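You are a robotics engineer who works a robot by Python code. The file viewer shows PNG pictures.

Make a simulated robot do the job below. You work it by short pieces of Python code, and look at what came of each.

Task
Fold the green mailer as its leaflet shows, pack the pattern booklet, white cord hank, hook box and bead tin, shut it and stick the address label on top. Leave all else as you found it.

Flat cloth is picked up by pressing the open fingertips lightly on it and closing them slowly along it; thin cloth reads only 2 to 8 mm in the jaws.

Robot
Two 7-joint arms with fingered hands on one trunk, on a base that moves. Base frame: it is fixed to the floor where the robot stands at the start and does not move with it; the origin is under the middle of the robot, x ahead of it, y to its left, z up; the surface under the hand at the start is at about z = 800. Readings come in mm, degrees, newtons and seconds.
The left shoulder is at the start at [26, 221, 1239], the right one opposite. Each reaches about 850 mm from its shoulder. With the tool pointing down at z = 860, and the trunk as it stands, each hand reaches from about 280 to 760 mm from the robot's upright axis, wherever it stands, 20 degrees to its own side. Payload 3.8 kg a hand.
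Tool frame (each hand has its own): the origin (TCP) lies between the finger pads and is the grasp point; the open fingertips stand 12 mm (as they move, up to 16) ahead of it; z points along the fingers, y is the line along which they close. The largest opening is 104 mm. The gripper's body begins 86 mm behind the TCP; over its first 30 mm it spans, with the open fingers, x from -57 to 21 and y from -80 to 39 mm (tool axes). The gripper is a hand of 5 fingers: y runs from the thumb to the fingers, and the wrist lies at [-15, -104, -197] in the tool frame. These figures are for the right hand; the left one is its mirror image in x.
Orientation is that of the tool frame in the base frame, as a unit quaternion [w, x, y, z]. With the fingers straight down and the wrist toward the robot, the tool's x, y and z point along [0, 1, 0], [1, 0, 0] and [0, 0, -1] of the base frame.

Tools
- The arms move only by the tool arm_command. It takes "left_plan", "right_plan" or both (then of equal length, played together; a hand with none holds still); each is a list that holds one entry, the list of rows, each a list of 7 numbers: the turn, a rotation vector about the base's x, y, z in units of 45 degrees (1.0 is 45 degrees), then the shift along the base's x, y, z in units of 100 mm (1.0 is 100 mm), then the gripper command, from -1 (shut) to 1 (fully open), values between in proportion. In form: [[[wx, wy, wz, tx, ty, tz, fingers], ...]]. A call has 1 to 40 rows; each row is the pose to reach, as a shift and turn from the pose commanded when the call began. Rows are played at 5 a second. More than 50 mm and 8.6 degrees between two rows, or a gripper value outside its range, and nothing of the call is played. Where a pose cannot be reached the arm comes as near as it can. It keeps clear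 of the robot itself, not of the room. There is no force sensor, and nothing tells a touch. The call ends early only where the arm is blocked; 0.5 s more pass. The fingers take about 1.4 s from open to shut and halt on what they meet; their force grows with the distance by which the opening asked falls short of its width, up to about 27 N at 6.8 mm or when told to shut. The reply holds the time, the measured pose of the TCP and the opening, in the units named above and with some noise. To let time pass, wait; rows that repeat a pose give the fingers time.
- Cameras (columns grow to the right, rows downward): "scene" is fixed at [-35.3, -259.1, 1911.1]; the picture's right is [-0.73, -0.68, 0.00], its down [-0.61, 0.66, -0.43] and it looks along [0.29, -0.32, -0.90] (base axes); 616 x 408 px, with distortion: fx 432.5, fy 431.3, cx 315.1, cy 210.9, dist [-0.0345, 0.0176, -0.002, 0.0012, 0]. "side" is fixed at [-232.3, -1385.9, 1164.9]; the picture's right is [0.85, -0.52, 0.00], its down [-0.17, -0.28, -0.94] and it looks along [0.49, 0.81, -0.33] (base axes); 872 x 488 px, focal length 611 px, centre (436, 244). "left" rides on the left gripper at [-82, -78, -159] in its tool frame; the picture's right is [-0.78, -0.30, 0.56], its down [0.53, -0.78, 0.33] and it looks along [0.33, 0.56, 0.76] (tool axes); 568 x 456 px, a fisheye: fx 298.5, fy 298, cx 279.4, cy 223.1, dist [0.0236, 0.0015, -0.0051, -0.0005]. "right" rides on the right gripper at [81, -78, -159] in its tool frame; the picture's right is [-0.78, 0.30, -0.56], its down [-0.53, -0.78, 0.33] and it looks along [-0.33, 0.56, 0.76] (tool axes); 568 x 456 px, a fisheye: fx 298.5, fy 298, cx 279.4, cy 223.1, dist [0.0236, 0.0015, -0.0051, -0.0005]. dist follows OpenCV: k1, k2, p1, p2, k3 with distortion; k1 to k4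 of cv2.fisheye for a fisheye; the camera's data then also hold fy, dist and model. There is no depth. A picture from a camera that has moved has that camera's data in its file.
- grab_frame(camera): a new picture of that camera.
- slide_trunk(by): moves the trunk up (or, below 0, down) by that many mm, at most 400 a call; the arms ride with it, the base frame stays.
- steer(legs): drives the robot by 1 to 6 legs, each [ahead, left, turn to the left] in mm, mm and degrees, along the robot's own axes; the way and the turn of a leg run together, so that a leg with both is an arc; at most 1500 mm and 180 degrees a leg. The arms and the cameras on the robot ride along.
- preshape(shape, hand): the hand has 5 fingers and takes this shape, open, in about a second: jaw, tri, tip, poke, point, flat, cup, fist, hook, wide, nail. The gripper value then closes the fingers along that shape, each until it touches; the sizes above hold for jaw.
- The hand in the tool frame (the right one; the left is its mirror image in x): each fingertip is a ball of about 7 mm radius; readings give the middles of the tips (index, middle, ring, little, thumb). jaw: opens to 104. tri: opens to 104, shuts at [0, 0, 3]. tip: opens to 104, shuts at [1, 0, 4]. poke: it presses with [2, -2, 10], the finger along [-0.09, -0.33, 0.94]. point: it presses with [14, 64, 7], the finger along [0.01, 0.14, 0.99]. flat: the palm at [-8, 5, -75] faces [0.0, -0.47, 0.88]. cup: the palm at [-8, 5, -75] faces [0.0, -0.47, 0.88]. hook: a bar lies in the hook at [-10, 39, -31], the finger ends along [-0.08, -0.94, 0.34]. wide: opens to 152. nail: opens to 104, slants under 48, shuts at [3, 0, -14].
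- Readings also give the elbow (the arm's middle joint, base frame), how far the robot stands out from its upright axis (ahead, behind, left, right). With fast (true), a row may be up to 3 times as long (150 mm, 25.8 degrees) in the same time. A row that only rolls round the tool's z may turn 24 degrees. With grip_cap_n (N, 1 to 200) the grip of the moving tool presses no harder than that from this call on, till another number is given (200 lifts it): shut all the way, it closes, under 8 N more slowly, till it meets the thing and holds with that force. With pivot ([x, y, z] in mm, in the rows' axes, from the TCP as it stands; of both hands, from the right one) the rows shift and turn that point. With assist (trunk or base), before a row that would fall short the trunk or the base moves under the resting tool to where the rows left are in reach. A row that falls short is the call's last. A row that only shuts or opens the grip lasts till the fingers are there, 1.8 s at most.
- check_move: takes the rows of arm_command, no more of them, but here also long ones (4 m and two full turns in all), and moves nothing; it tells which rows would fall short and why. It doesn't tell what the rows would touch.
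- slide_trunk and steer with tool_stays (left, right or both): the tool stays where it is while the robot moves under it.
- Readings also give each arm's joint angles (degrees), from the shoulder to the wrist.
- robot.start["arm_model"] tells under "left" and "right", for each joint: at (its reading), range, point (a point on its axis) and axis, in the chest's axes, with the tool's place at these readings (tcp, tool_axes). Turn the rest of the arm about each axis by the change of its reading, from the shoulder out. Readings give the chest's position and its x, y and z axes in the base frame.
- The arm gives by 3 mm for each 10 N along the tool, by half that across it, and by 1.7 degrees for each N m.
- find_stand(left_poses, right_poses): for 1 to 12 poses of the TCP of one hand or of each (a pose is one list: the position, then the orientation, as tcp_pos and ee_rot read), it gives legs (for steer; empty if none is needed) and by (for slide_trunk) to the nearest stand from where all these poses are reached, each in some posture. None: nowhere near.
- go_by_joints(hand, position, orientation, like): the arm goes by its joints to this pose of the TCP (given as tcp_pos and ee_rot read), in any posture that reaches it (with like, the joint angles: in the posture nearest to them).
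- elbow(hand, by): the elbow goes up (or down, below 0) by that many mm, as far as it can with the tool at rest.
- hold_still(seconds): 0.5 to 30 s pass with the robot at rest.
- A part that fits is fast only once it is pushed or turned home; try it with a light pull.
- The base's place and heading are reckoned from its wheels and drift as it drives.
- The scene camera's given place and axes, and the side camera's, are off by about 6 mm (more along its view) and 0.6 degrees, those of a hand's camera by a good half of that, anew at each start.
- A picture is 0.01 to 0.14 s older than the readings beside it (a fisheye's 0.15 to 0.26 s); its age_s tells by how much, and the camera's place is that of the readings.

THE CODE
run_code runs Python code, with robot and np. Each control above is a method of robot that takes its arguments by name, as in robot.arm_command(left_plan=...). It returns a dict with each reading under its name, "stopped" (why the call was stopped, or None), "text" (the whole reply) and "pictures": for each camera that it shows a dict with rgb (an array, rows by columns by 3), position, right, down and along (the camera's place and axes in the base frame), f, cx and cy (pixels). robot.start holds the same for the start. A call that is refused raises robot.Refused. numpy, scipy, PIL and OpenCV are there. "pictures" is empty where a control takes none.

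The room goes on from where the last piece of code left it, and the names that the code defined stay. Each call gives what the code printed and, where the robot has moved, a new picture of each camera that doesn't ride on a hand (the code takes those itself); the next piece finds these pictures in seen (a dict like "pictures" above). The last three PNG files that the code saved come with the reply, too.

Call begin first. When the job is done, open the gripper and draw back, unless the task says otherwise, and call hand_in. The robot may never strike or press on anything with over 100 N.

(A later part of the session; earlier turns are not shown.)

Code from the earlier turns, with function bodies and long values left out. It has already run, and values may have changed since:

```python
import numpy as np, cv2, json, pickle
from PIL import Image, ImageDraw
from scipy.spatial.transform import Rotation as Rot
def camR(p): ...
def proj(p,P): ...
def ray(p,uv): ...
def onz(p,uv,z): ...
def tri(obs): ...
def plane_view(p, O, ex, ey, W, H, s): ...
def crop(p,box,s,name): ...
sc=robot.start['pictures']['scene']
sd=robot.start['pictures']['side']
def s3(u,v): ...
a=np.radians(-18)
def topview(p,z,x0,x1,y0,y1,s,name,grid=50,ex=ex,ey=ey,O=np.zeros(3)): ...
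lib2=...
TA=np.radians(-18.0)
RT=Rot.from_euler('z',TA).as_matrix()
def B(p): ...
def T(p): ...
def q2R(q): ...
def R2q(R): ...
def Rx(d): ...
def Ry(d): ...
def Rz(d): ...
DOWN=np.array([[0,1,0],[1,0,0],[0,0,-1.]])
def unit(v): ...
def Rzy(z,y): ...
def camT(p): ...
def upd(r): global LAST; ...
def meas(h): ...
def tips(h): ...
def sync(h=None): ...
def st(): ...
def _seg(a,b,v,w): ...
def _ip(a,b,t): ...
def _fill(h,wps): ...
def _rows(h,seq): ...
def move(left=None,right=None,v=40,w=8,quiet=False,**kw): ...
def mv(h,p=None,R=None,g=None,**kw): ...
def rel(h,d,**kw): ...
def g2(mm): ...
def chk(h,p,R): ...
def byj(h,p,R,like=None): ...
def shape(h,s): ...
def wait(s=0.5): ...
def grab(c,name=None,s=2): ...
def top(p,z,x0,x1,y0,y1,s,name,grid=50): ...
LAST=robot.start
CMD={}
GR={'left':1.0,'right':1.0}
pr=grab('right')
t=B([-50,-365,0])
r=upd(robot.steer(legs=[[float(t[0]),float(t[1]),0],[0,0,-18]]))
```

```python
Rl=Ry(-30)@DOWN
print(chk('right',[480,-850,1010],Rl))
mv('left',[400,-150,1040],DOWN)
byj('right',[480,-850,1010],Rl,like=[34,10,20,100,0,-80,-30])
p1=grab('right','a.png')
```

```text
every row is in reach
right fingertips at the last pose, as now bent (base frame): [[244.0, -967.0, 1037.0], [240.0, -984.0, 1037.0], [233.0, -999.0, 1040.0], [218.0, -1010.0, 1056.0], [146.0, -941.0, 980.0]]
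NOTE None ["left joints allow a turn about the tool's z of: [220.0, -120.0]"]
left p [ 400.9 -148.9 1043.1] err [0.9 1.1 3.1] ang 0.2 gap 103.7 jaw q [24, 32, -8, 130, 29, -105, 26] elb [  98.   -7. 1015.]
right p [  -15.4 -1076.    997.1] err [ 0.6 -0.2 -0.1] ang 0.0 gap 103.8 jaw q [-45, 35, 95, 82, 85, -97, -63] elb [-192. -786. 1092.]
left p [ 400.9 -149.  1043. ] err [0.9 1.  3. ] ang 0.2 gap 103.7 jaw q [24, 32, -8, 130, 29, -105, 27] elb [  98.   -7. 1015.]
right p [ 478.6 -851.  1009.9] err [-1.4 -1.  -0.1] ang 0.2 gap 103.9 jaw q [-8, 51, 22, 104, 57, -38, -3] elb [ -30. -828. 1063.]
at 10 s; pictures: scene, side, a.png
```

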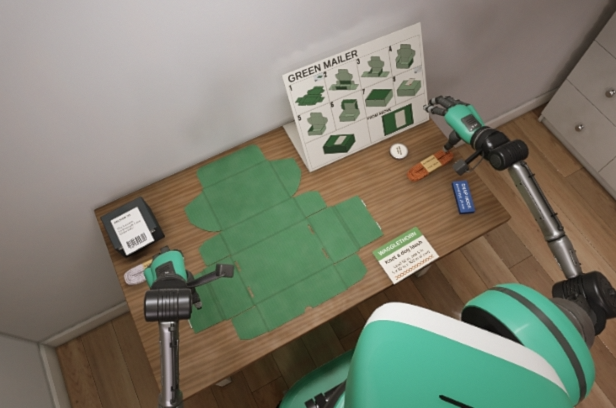

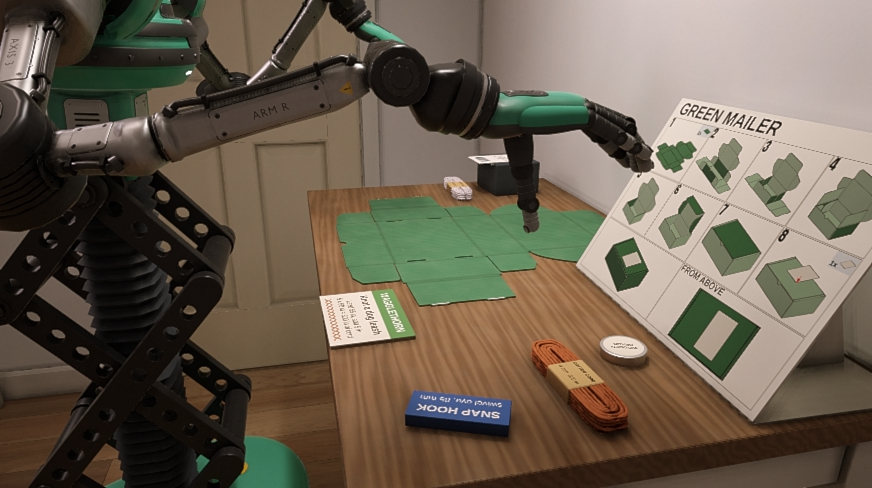

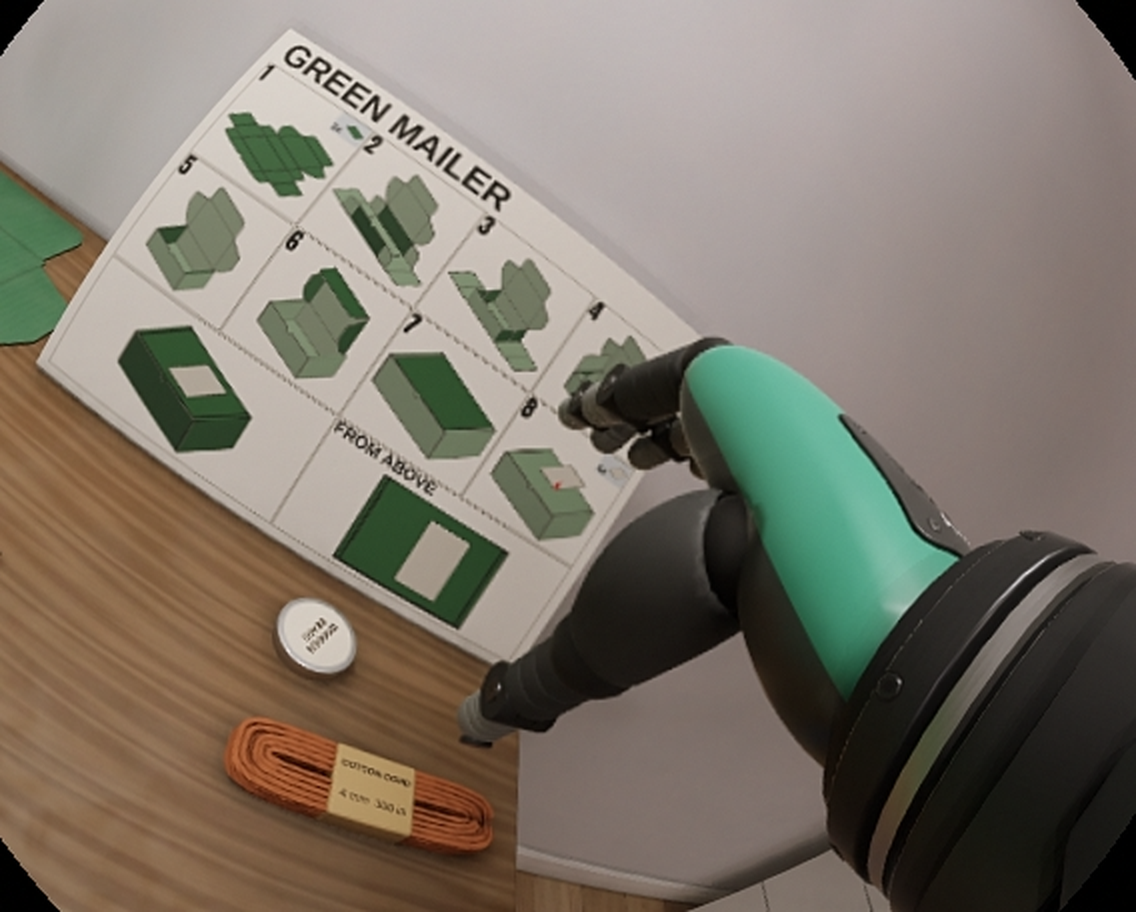

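```python
scT=camT(sc); sdT=camT(sd)
TLc,e=tri([(p1,(145.7,14.7)),(scT,s3(848,222)),(sdT,(682.5,98))]); print(TLc,e)
BLc,e=tri([(p1,(19,181)),(scT,s3(930,516)),(sdT,(576,265))]); print(BLc,e)
BRc,e=tri([(scT,s3(1288,358)),(sdT,(753,422))]); print(BRc,e)
mv('right',[590,-830,1040],Ry(-25)@DOWN)
p2=grab('right')
lx=unit(BRc-BLc); ly=unit(BLc-TLc)
Image.fromarray(plane_view(p2,TLc,lx,ly,1500,1150,3.5)).save('a.png')
```

```text
[ 780.6589675  -570.89039615 1065.20999604] [3.852023165010148, 1.2467060936499321, 3.180702311398164]
[ 629.64609074 -565.29777537  809.6173412 ] [3.1377849188221845, 3.303192986091828, 3.8789688042015067]
[ 612.09084462 -982.31000201  813.23687037] [1.1523419426930583, 1.1523419426932244]
NOTE None ["right joints allow a turn about the tool's z of: [140.0, -70.0]"]
left p [ 400.6 -149.1 1043.2] err [0.6 0.9 3.2] ang 0.2 gap 103.7 jaw q [24, 32, -8, 130, 29, -105, 27] elb [  98.   -7. 1015.]
right p [ 589.5 -831.4 1040.3] err [-0.5 -1.4  0.3] ang 0.3 gap 103.9 jaw q [33, 50, -8, 82, 52, -47, -2] elb [  95. -818. 1087.]
at 11 s; pictures: scene, side, a.png
```

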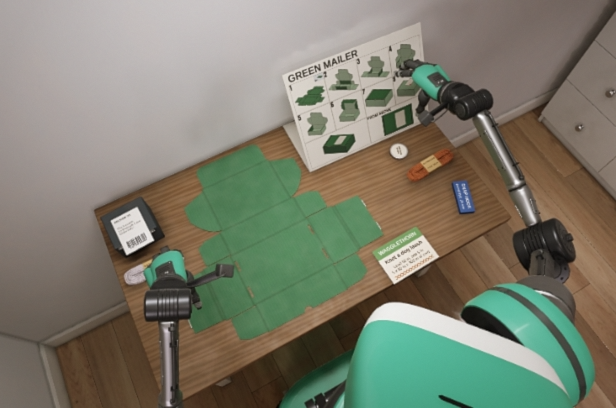

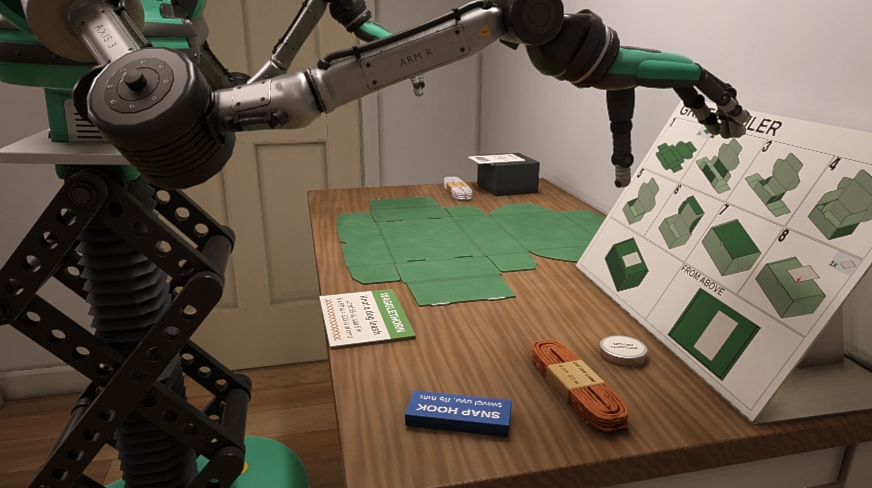

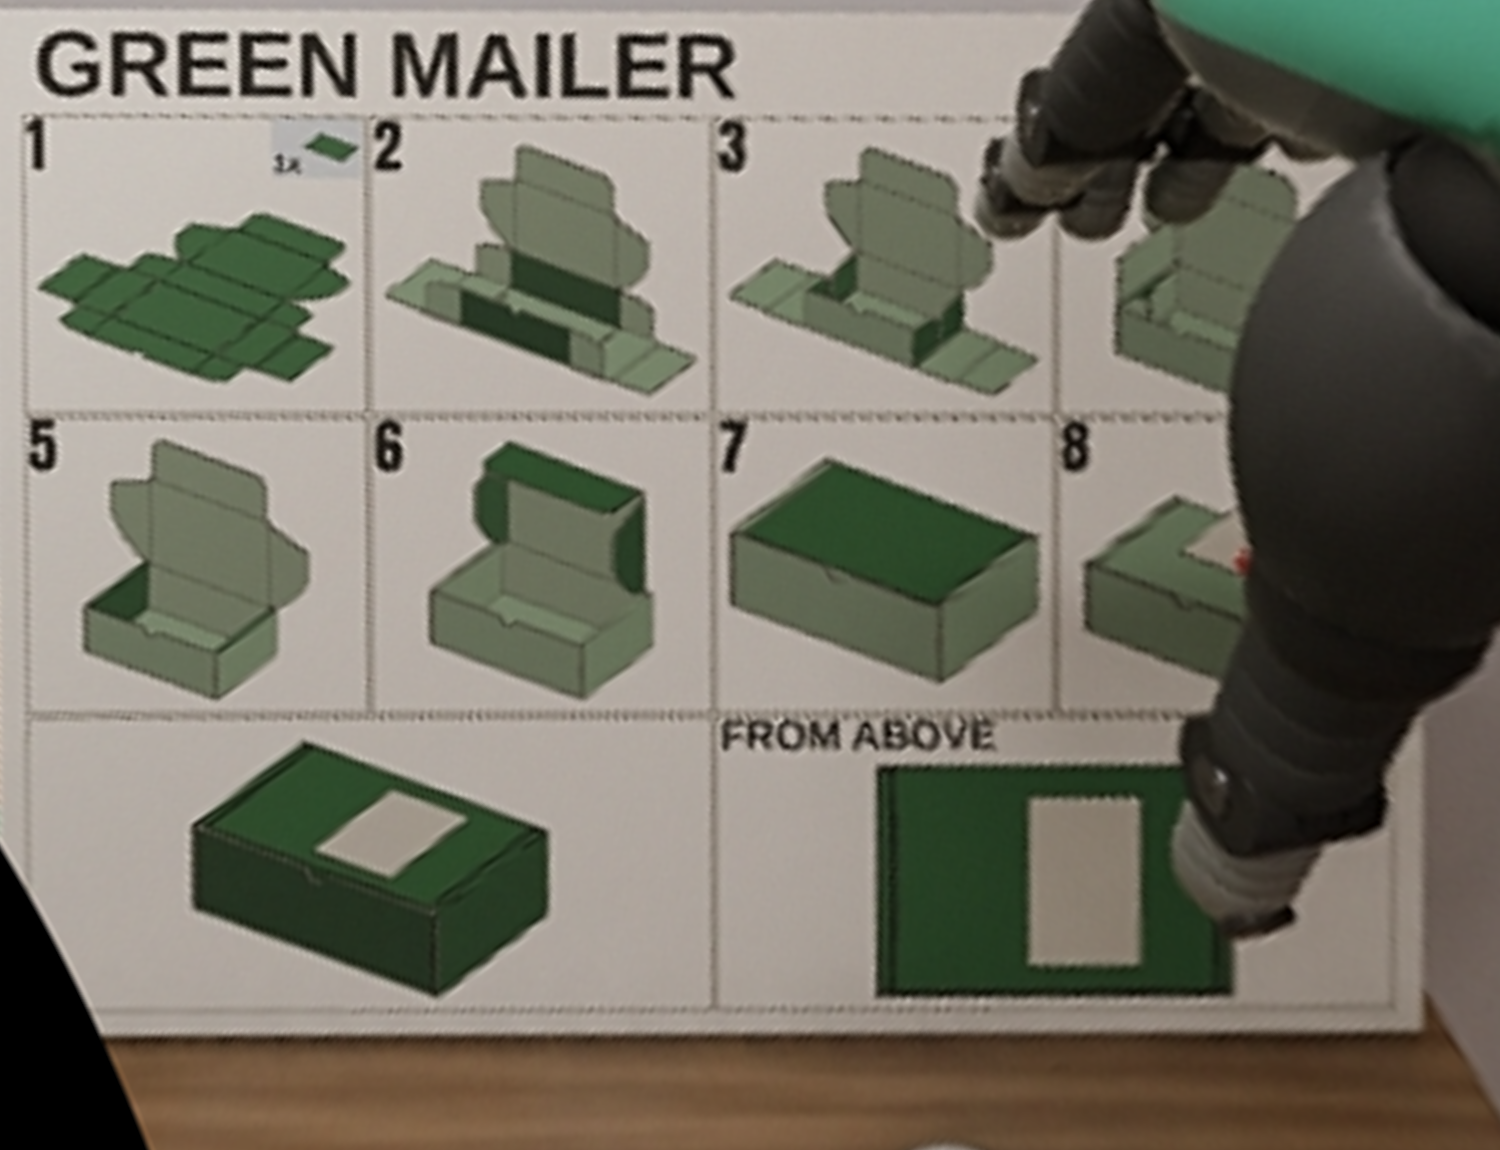

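```python
_old_move=move
exec(lib2.split('def move(')[1].split('def mv(')[0].join(['def move(','']).replace("'chest ','at '","'chest ','at ','left joints allow','right joints allow'"))
mv('right',[570,-950,1040],Ry(-25)@DOWN)
p3=grab('right')
Image.fromarray(plane_view(p3,TLc+lx*190,lx,ly,900,1150,3.7)).save('a.png')
move(right=[([430,-800,1040],DOWN),([400,-620,960],DOWN)],left=[([400,-130,960],DOWN)])
pr1=grab('right','b.png'); pl1=grab('left','c.png')
```

```text
left p [ 401.  -149.  1042.9] err [1.  1.  2.9] ang 0.2 gap 103.7 jaw q [24, 32, -8, 130, 29, -105, 27] elb [  98.   -7. 1015.]
right p [ 568.5 -948.9 1041.5] err [-1.5  1.1  1.5] ang 0.3 gap 103.9 jaw q [38, 54, -3, 63, 72, -47, -28] elb [ 100. -835. 1114.]
left p [ 401.2 -129.   960.9] err [1.2 1.  0.9] ang 0.2 gap 103.7 jaw q [10, 34, -5, 127, 25, -90, 24] elb [ 34.   6. 999.]
right p [ 399.2 -621.   959.9] err [-0.8 -1.  -0.1] ang 0.0 gap 103.9 jaw q [16, 55, -20, 127, 36, -79, 41] elb [  45. -833. 1072.]
at 15 s; pictures: scene, side, a.png, b.png, c.png
```

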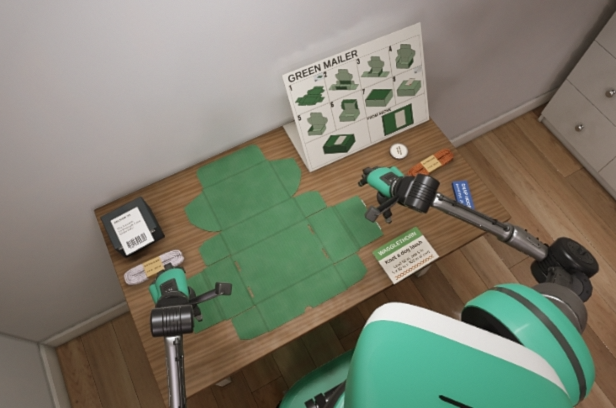

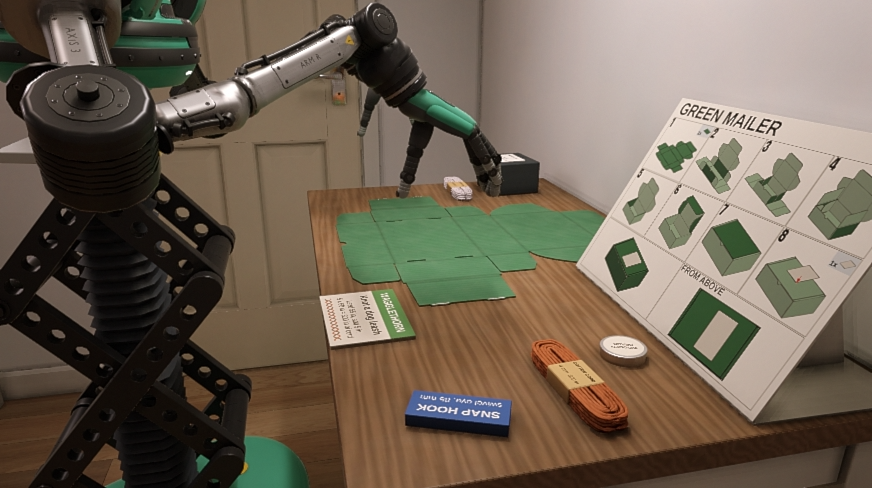

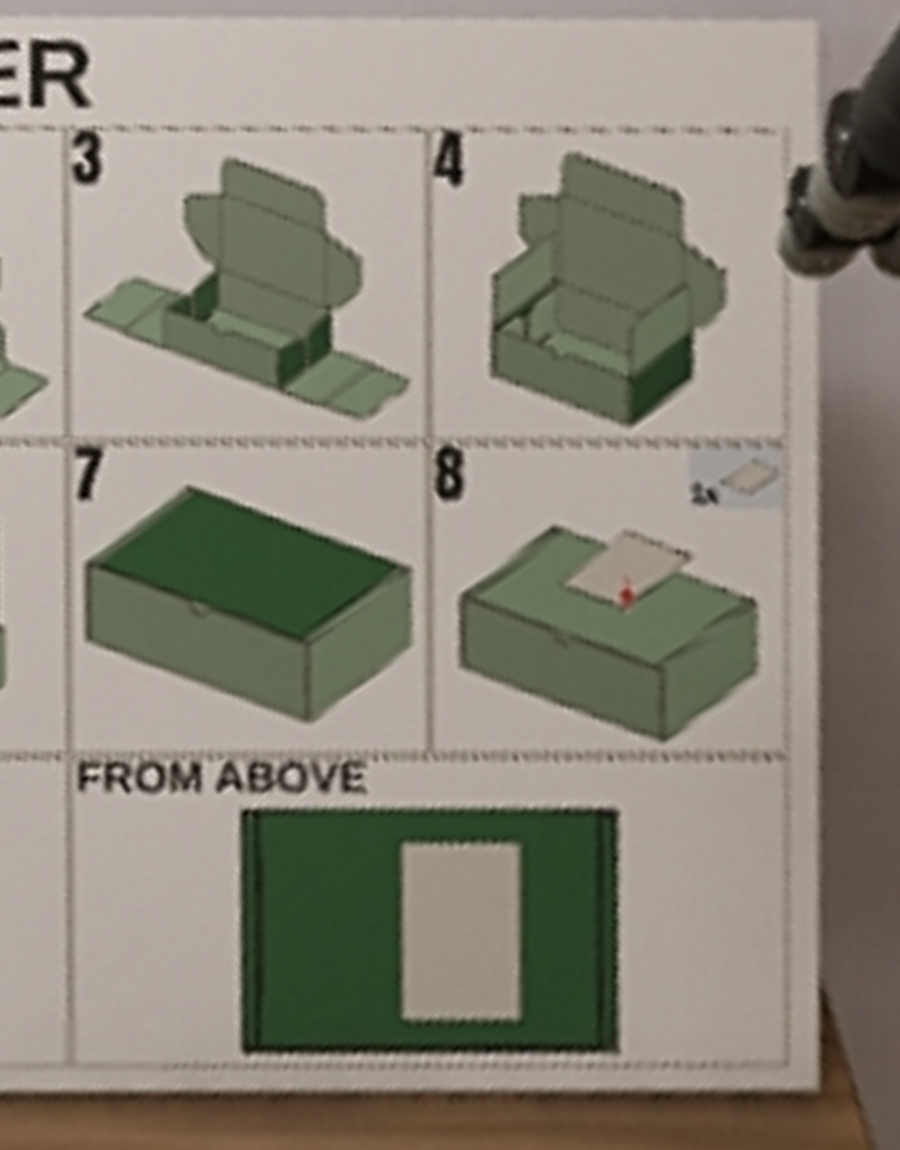

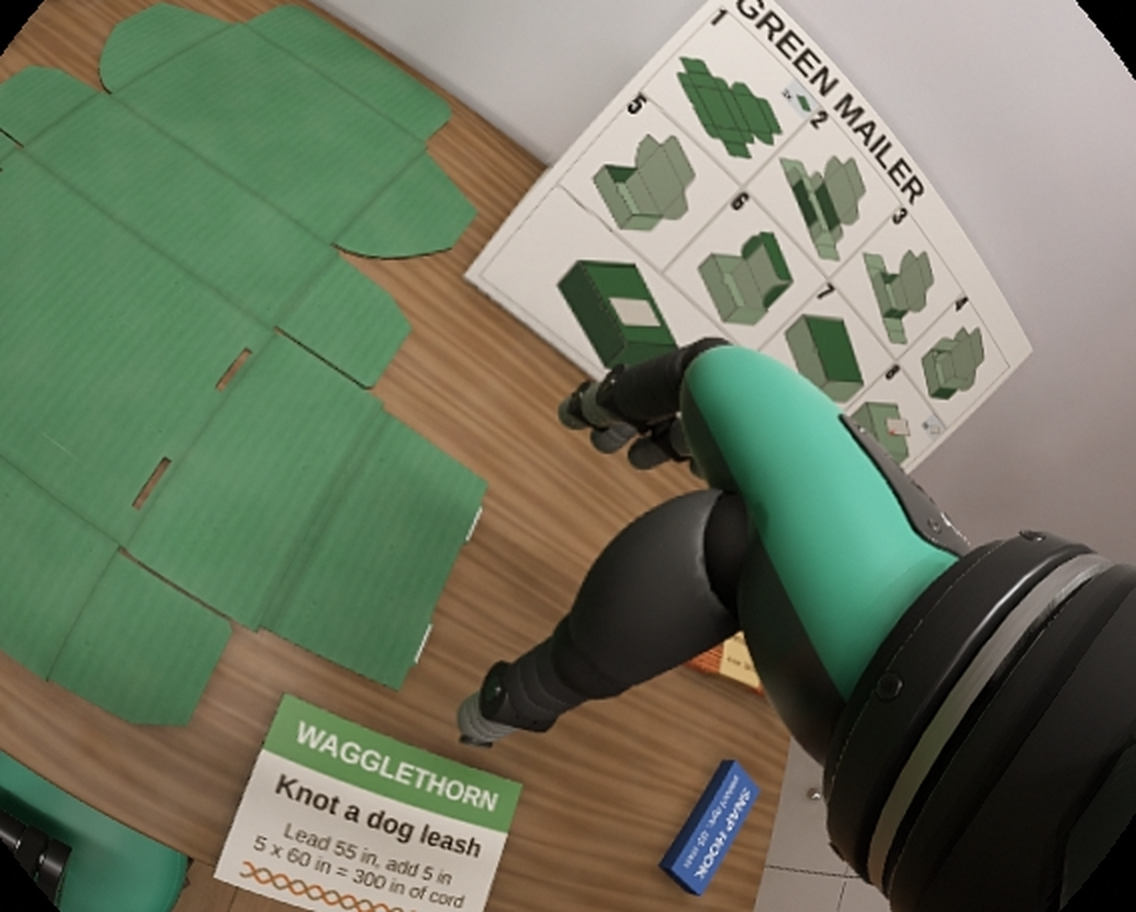

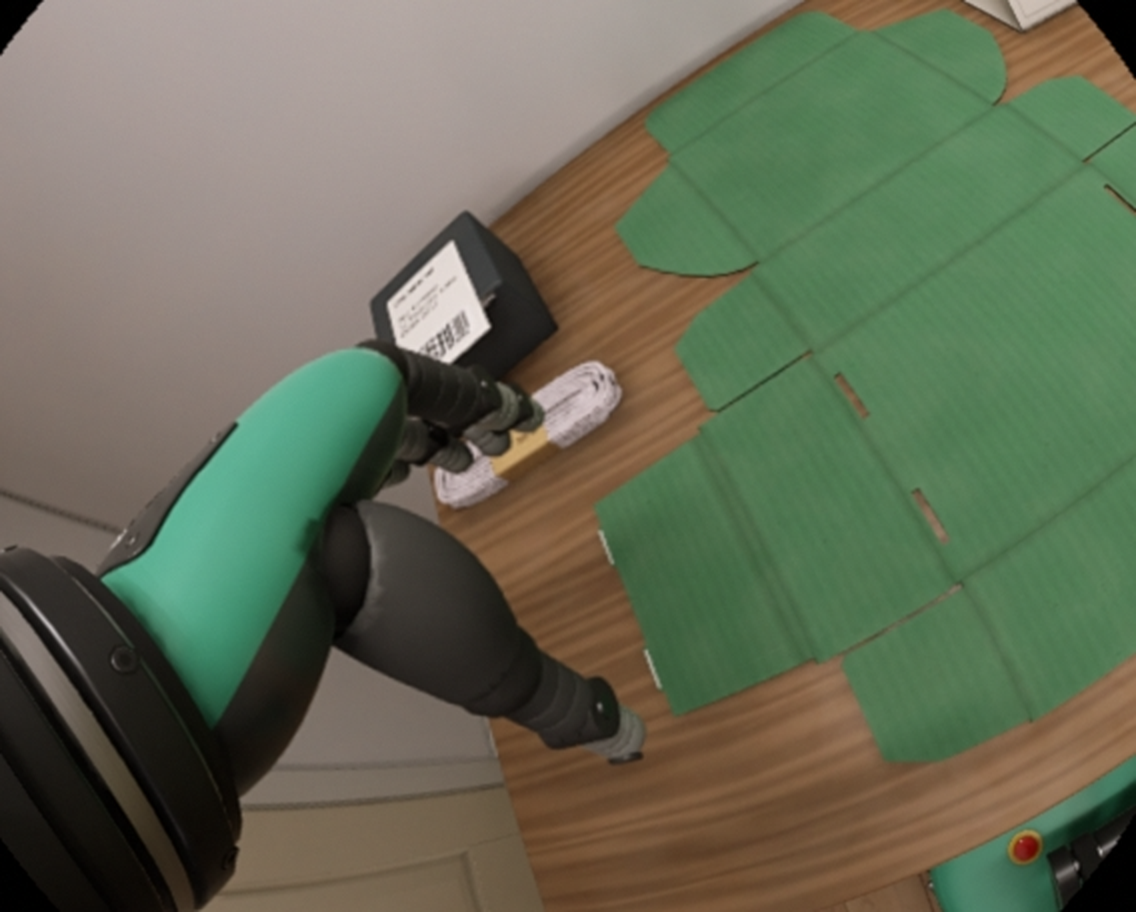

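```python
top(pr1,805,200,850,-800,-200,2,'a.png'); top(pl1,805,200,850,-550,50,2,'b.png')
```

```text
at 15 s; pictures: a.png, b.png
```

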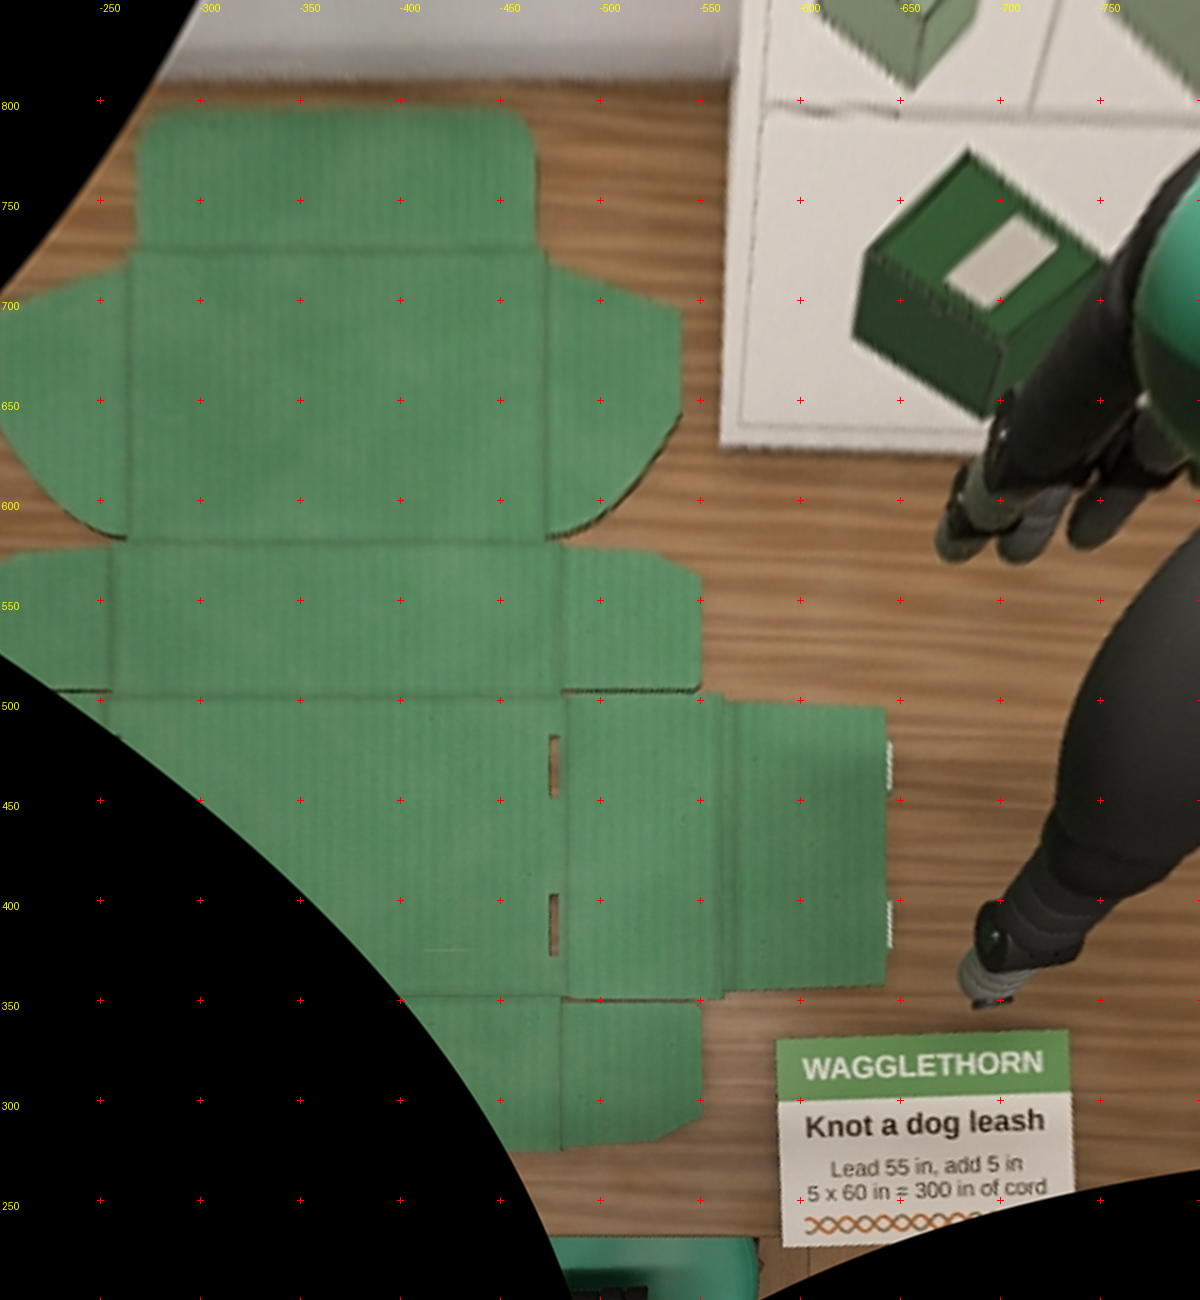

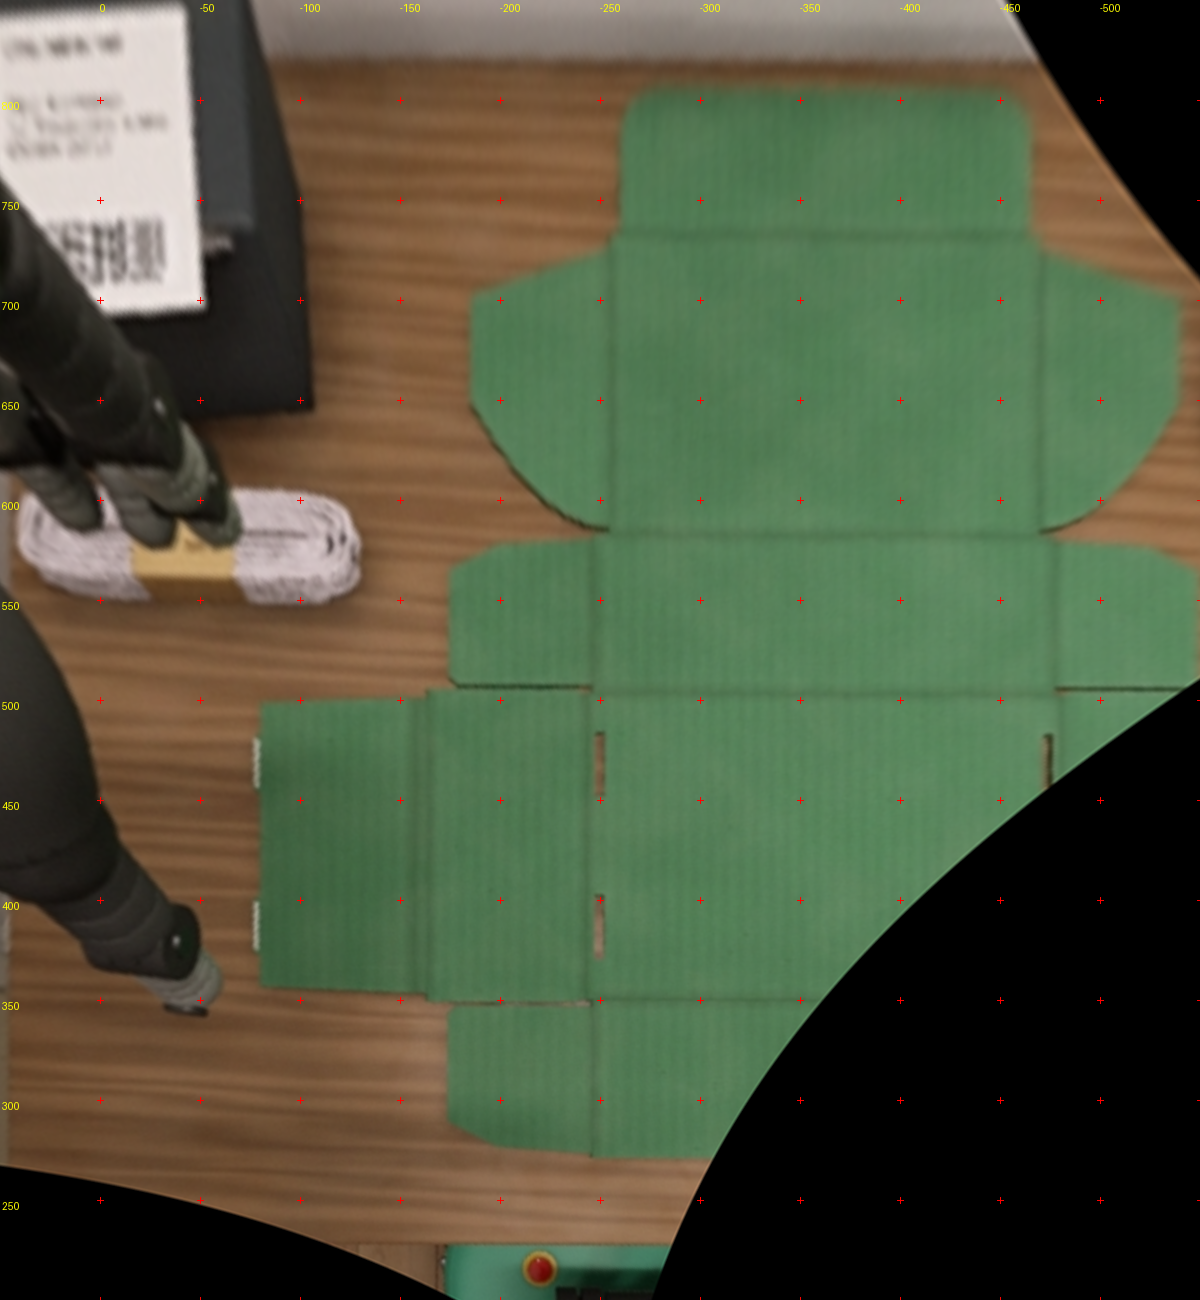

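```python
CAL=[]
def calshot(h):
    wait(0.5); p=grab(h); p['tool']=meas(h); p['hand']=h; CAL.append(p)
calshot('left'); calshot('right')
for pr_,yaw,tilt in [([420,-560,880],0,0),([400,-560,900],45,10),([380,-620,930],-25,0),([330,-680,900],20,15),([480,-560,1000],30,20)]:
    Rr=Rz(yaw)@Ry(tilt)@DOWN; Rl_=Rz(-yaw)@Ry(tilt)@DOWN
    move(right=[(pr_,Rr)],left=[([pr_[0],-730-pr_[1],pr_[2]],Rl_)],quiet=True)
    calshot('left'); calshot('right')
st()
ims=[top(p,804,200,850,-1000,100,0.5,None,0) for p in CAL]
W=Image.new('RGB',(550*3,325*4))
for i,im in enumerate(ims): W.paste(im,(550*(i%3),325*(i//3)))
W.save('a.png')
```

```text
left p [ 481.4 -171.   999.8] err [ 1.4 -1.  -0.2] ang 0.2 gap 103.7 jaw q [50, 29, -27, 89, 47, -102, -2] elb [ 191.  -22. 1079.]
right p [ 481.4 -558.6  998.9] err [ 1.4  1.4 -1.1] ang 0.3 gap 103.9 jaw q [56, 32, -39, 88, 54, -97, 4] elb [ 194. -736. 1106.]
at 30 s; pictures: scene, side, a.png
```

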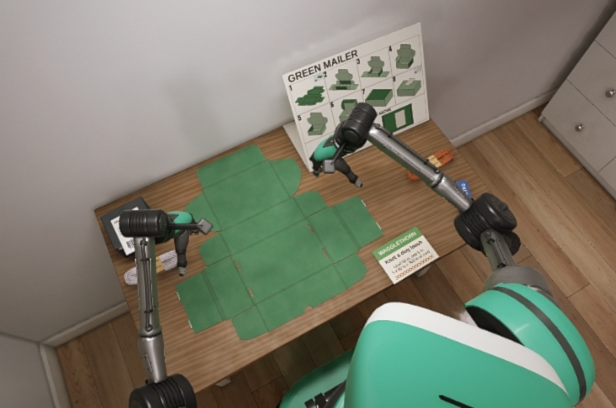

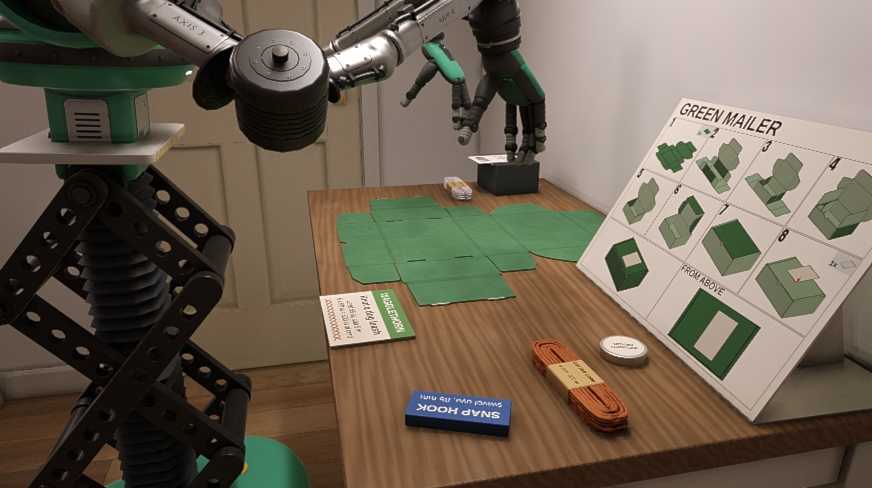

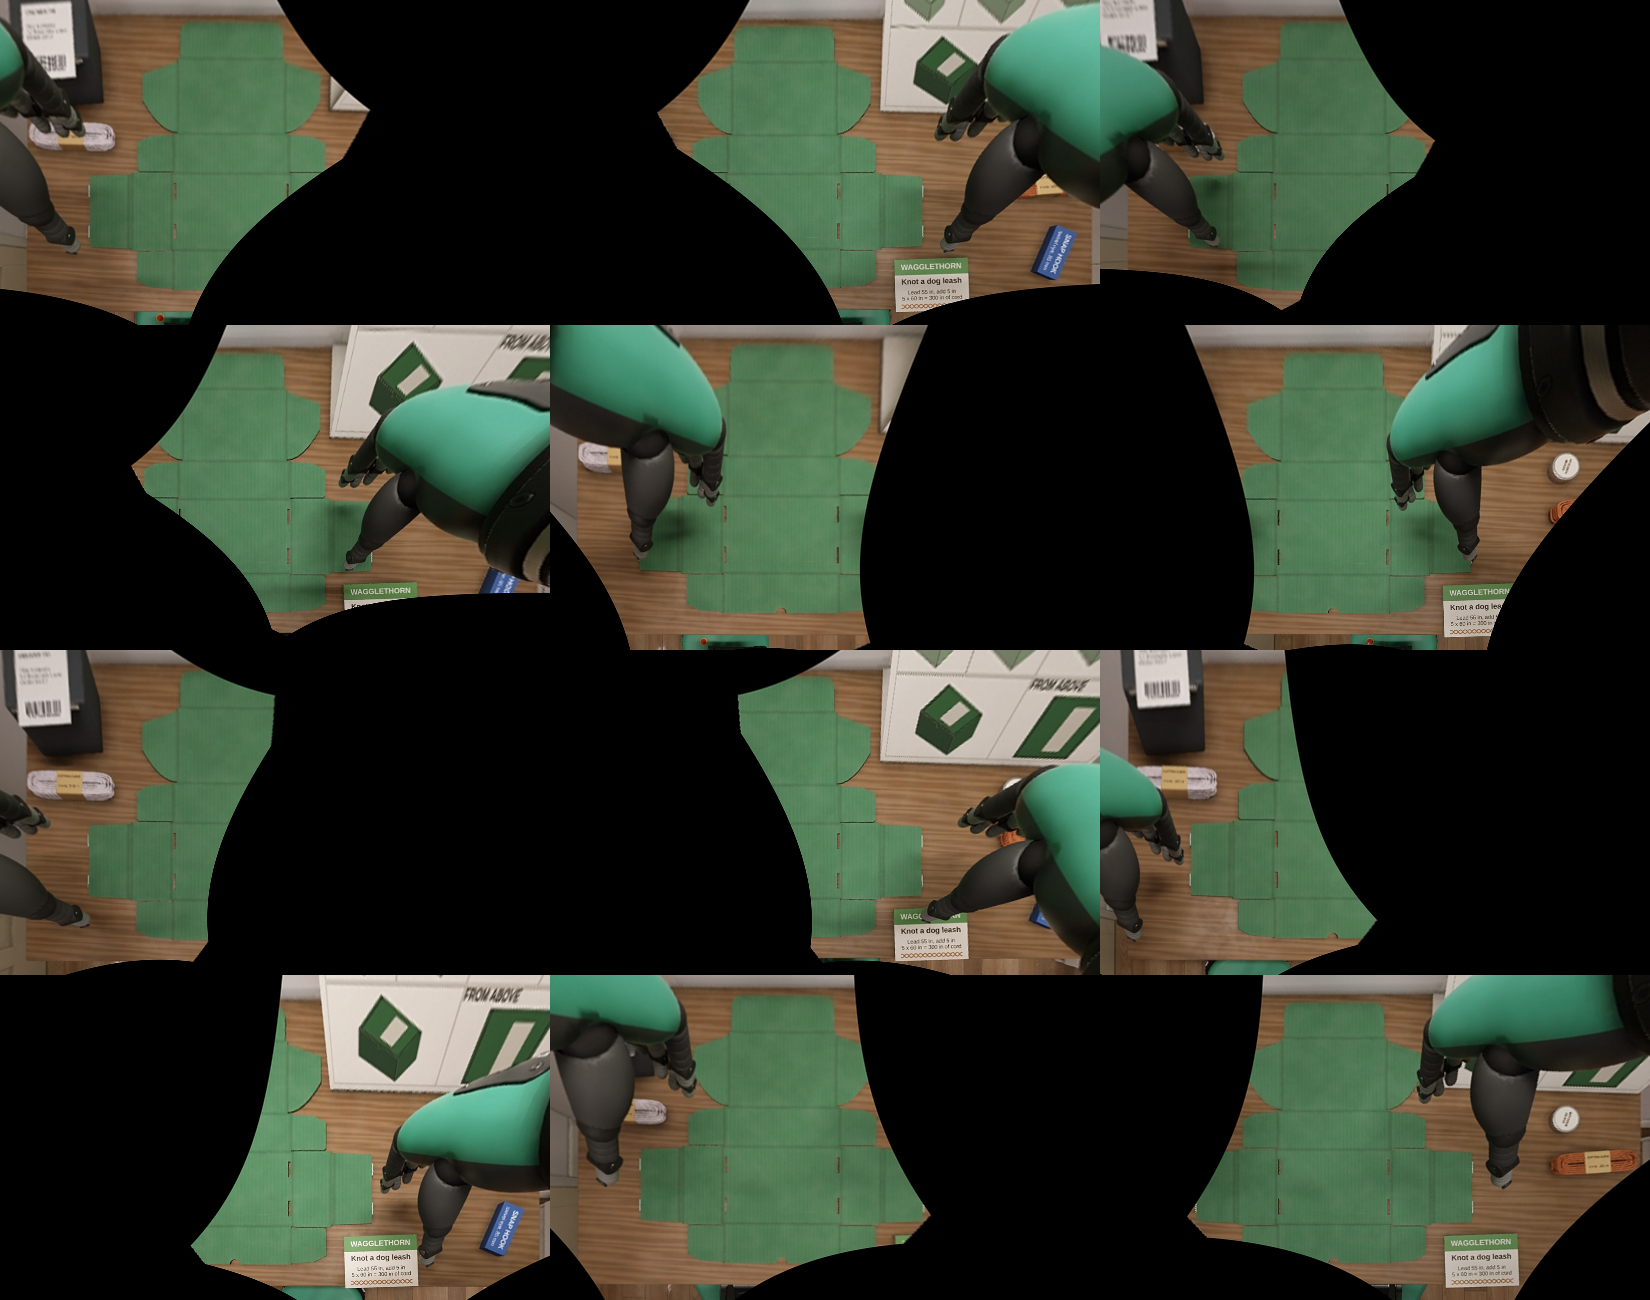

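```python
from scipy.optimize import least_squares
import scipy.ndimage as ndi
half=[(351,116),(503,116),(581,108),(730,106),(389,113),(467,113),(357,282),(498,282),(388,283),(467,283),(350,190),(505,190),(700,176),(290,186),(565,186),(795,98)]
F=[(x,-365+s*y) for x,y in half for s in (1,-1)]+[(280,-365),(311,-660),(283,-640),(240,-620),(331,-590),(333,-735)]
sc0=camT(seen['scene']); sd0=camT(seen['side'])
def handmask(h):
    m=np.zeros((456,568),np.uint8)
    if h=='right': P=np.array([(275,195),(330,165),(380,165),(490,260),(568,265),(568,456),(405,456),(400,380),(365,325),(280,375),(225,380),(222,345),(280,305),(295,265),(330,240),(295,235)])
    else: P=np.array([(0,268),(45,275),(120,200),(180,165),(275,195),(275,220),(240,240),(215,245),(255,290),(275,320),(330,355),(330,385),(290,385),(165,335),(125,400),(120,456),(0,456)])
    cv2.fillPoly(m,[P.astype(np.int32)],1); return m
def patch(p,x,y,z,r,s=2): 
    return plane_view(p,[x+r,y+r,z],[0,-1,0],[-1,0,0],int(2*r*s)+1,int(2*r*s)+1,s)
def feat(im):
    im=im.astype(np.float32); g=np.log(im[...,1]+10); gr=np.log(im[...,1]+10)-np.log(im[...,0]+10)
    return np.dstack([cv2.GaussianBlur(g,(0,0),1.5)-cv2.GaussianBlur(g,(0,0),8),0.5*cv2.GaussianBlur(gr,(0,0),1.5)])
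def vis(p,x,y,z,r):
    uv=proj(p,[[x+a,y+b,z] for a in(-r,0,r) for b in (-r,0,r)]); H,W=p['rgb'].shape[:2]
    if (uv<3).any() or (uv[:,0]>W-4).any() or (uv[:,1]>H-4).any(): return False
    if 'hand' in p:
        m=handmask(p['hand']); 
        if m[uv[:,1].astype(int),uv[:,0].astype(int)].any(): return False
        if (np.hypot(uv[:,0]-280,uv[:,1]-223)>335).any(): return False
    return True
VIEWS=CAL+[sc0]
OBS=[];Z0=804
for k,(x,y) in enumerate(F):
    vs=[i for i,p in enumerate(VIEWS) if vis(p,x,y,Z0,18)]
    cand=[i for i in vs if i<12]
    if len(cand)<2: continue
    ref=max(cand,key=lambda i:(unit(VIEWS[i]['position']-[x,y,Z0])[2])**2/np.linalg.norm(VIEWS[i]['position']-[x,y,Z0]))
    t=feat(patch(VIEWS[ref],x,y,Z0,30))[30:-30,30:-30].copy()
    for i in vs:
        c=cv2.matchTemplate(feat(patch(VIEWS[i],x,y,Z0,30)),t,cv2.TM_CCOEFF_NORMED)
        j,l=np.unravel_index(c.argmax(),c.shape)
        if c.max()<0.7 or min(j,l)<1 or max(j,l)>59: continue
        dj=0.5*(c[j-1,l]-c[j+1,l])/(c[j-1,l]-2*c[j,l]+c[j+1,l]); dl=0.5*(c[j,l-1]-c[j,l+1])/(c[j,l-1]-2*c[j,l]+c[j,l+1])
        OBS.append((k,i,proj(VIEWS[i],[x-(j+dj-30)/2,y-(l+dl-30)/2,Z0])[0]))
print(len(OBS))
def corr(p,c):
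    q=dict(p); R=camR(p); q['position']=p['position']+R.T@c[:3]
    R2=Rot.from_rotvec(np.radians(c[3:])).as_matrix()@R; q['right'],q['down'],q['along']=R2; return q
def res(v):
    C={'left':v[:6],'right':v[6:12],'scene':v[12:18]}; z=v[18]; P=v[20:].reshape(-1,2)
    V=[corr(p,C[p.get('hand','scene')]) for p in VIEWS]; out=[]
    for i in range(len(V)):
        o=[(k,uv) for k,j,uv in OBS if j==i]
        if o: out.append((proj(V[i],[[*P[k],z if k<33 else v[19]] for k,_ in o])-np.array([uv for _,uv in o])).ravel()/0.6)
    sg=np.array([3]*3+[.3]*3)
    return np.concatenate(out+[v[:6]/sg,v[6:12]/sg,v[12:18]/sg/3,(P-np.array(F)).ravel()/50])
s=least_squares(res,np.r_[np.zeros(18),804,808,np.array(F,float).ravel()],loss='soft_l1')
v=s.x; print(v[:18].reshape(3,6).round(2),v[18:20],np.median(abs(s.fun[:2*len(OBS)]))*0.6)
cov=np.linalg.inv(s.jac.T@s.jac); print(np.sqrt(np.diag(cov))[:20].round(2))
```

```text
244
[[ 3.81 -2.56  0.35  0.14  0.03 -0.03]
 [ 2.96  2.13 -5.37 -0.15 -0.01 -0.34]
 [ 0.12 -2.92  0.84  0.12  0.09  0.08]] [803.76350283 805.78604945] 0.4192997316205265
[0.71 0.83 0.74 0.1  0.09 0.07 0.67 0.74 0.66 0.09 0.09 0.07 5.91 5.51
 1.7  0.26 0.27 0.1  0.75 1.29]
at 30 s; pictures: none, as the robot has not moved
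```

```python
CC={'left':v[:6].copy(),'right':v[6:12].copy(),'scene':v[12:18].copy(),'side':np.zeros(6)}
FP=v[20:].reshape(-1,2)
# side camera
sdo=[]
for k,(x,y) in enumerate(FP[:33]):
    if x>560 and y<-365: continue
    if x>700: continue
    vs=[i for i,p in enumerate(CAL) if vis(p,x,y,Z0,22)]
    if not vs: continue
    t=feat(patch(corr(CAL[vs[-1]],CC[CAL[vs[-1]]['hand']]),x,y,803.8,50))[60:-60,60:-60].copy()
    c=cv2.matchTemplate(feat(patch(sd0,x,y,803.8,50)),t,cv2.TM_CCOEFF_NORMED)
    j,l=np.unravel_index(c.argmax(),c.shape)
    if c.max()>0.7: sdo.append(([x,y,803.8],proj(sd0,[x-(j-60)/2,y-(l-60)/2,803.8])[0]))
print(len(sdo))
s2=least_squares(lambda c:np.r_[(proj(corr(sd0,c),[a for a,b in sdo])-np.array([b for a,b in sdo])).ravel()/0.6,c/np.array([6,6,8,.6,.6,.6])],np.zeros(6),loss='soft_l1')
print(s2.x,np.median(abs(s2.fun))*.6); CC['side']=s2.x
def grab(c,name=None,s=2):
    r=upd(robot.grab_frame(camera=c)); p=corr(camT(r['pictures'][c]),CC[c])
    if name: crop(p,(0,0,p['rgb'].shape[1],p['rgb'].shape[0]),s,name)
    return p
def SEEN(c): return corr(camT(seen[c]),CC[c])
acc=0;wt=0
x0,x1,y0,y1,S=210,830,-760,-60,2.4
for p in CAL:
    q=corr(p,CC[p['hand']]); im=np.array(top(q,803.8,x0,x1,y0,y1,S,None,0)).astype(float)
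    m=(1-cv2.dilate(handmask(p['hand']),np.ones((15,15),np.uint8))); m[:4]=0;m[-4:]=0;m[:,:4]=0;m[:,-4:]=0
    q2=dict(q); q2['rgb']=np.dstack([m*255]*3); w=(np.array(top(q2,803.8,x0,x1,y0,y1,S,None,0))[...,0]>250)
    H,W=w.shape; yy,xx=np.meshgrid(y1-np.arange(W)/S,x1-np.arange(H)/S); d=np.sqrt((xx-q['position'][0])**2+(yy-q['position'][1])**2+(803-q['position'][2])**2)
    w=w*((q['position'][2]-803)/d**2)**4; acc=acc+im*w[...,None]; wt=wt+w
mos=(acc/np.maximum(wt,1e-30)[...,None]).astype(np.uint8); Image.fromarray(mos).save('a.png')
```

```text
20
[-5.22684979  2.86651025 -4.39783274  0.1306888  -0.07162103  0.14336619] 0.187615705630634
at 30 s; pictures: a.png
```

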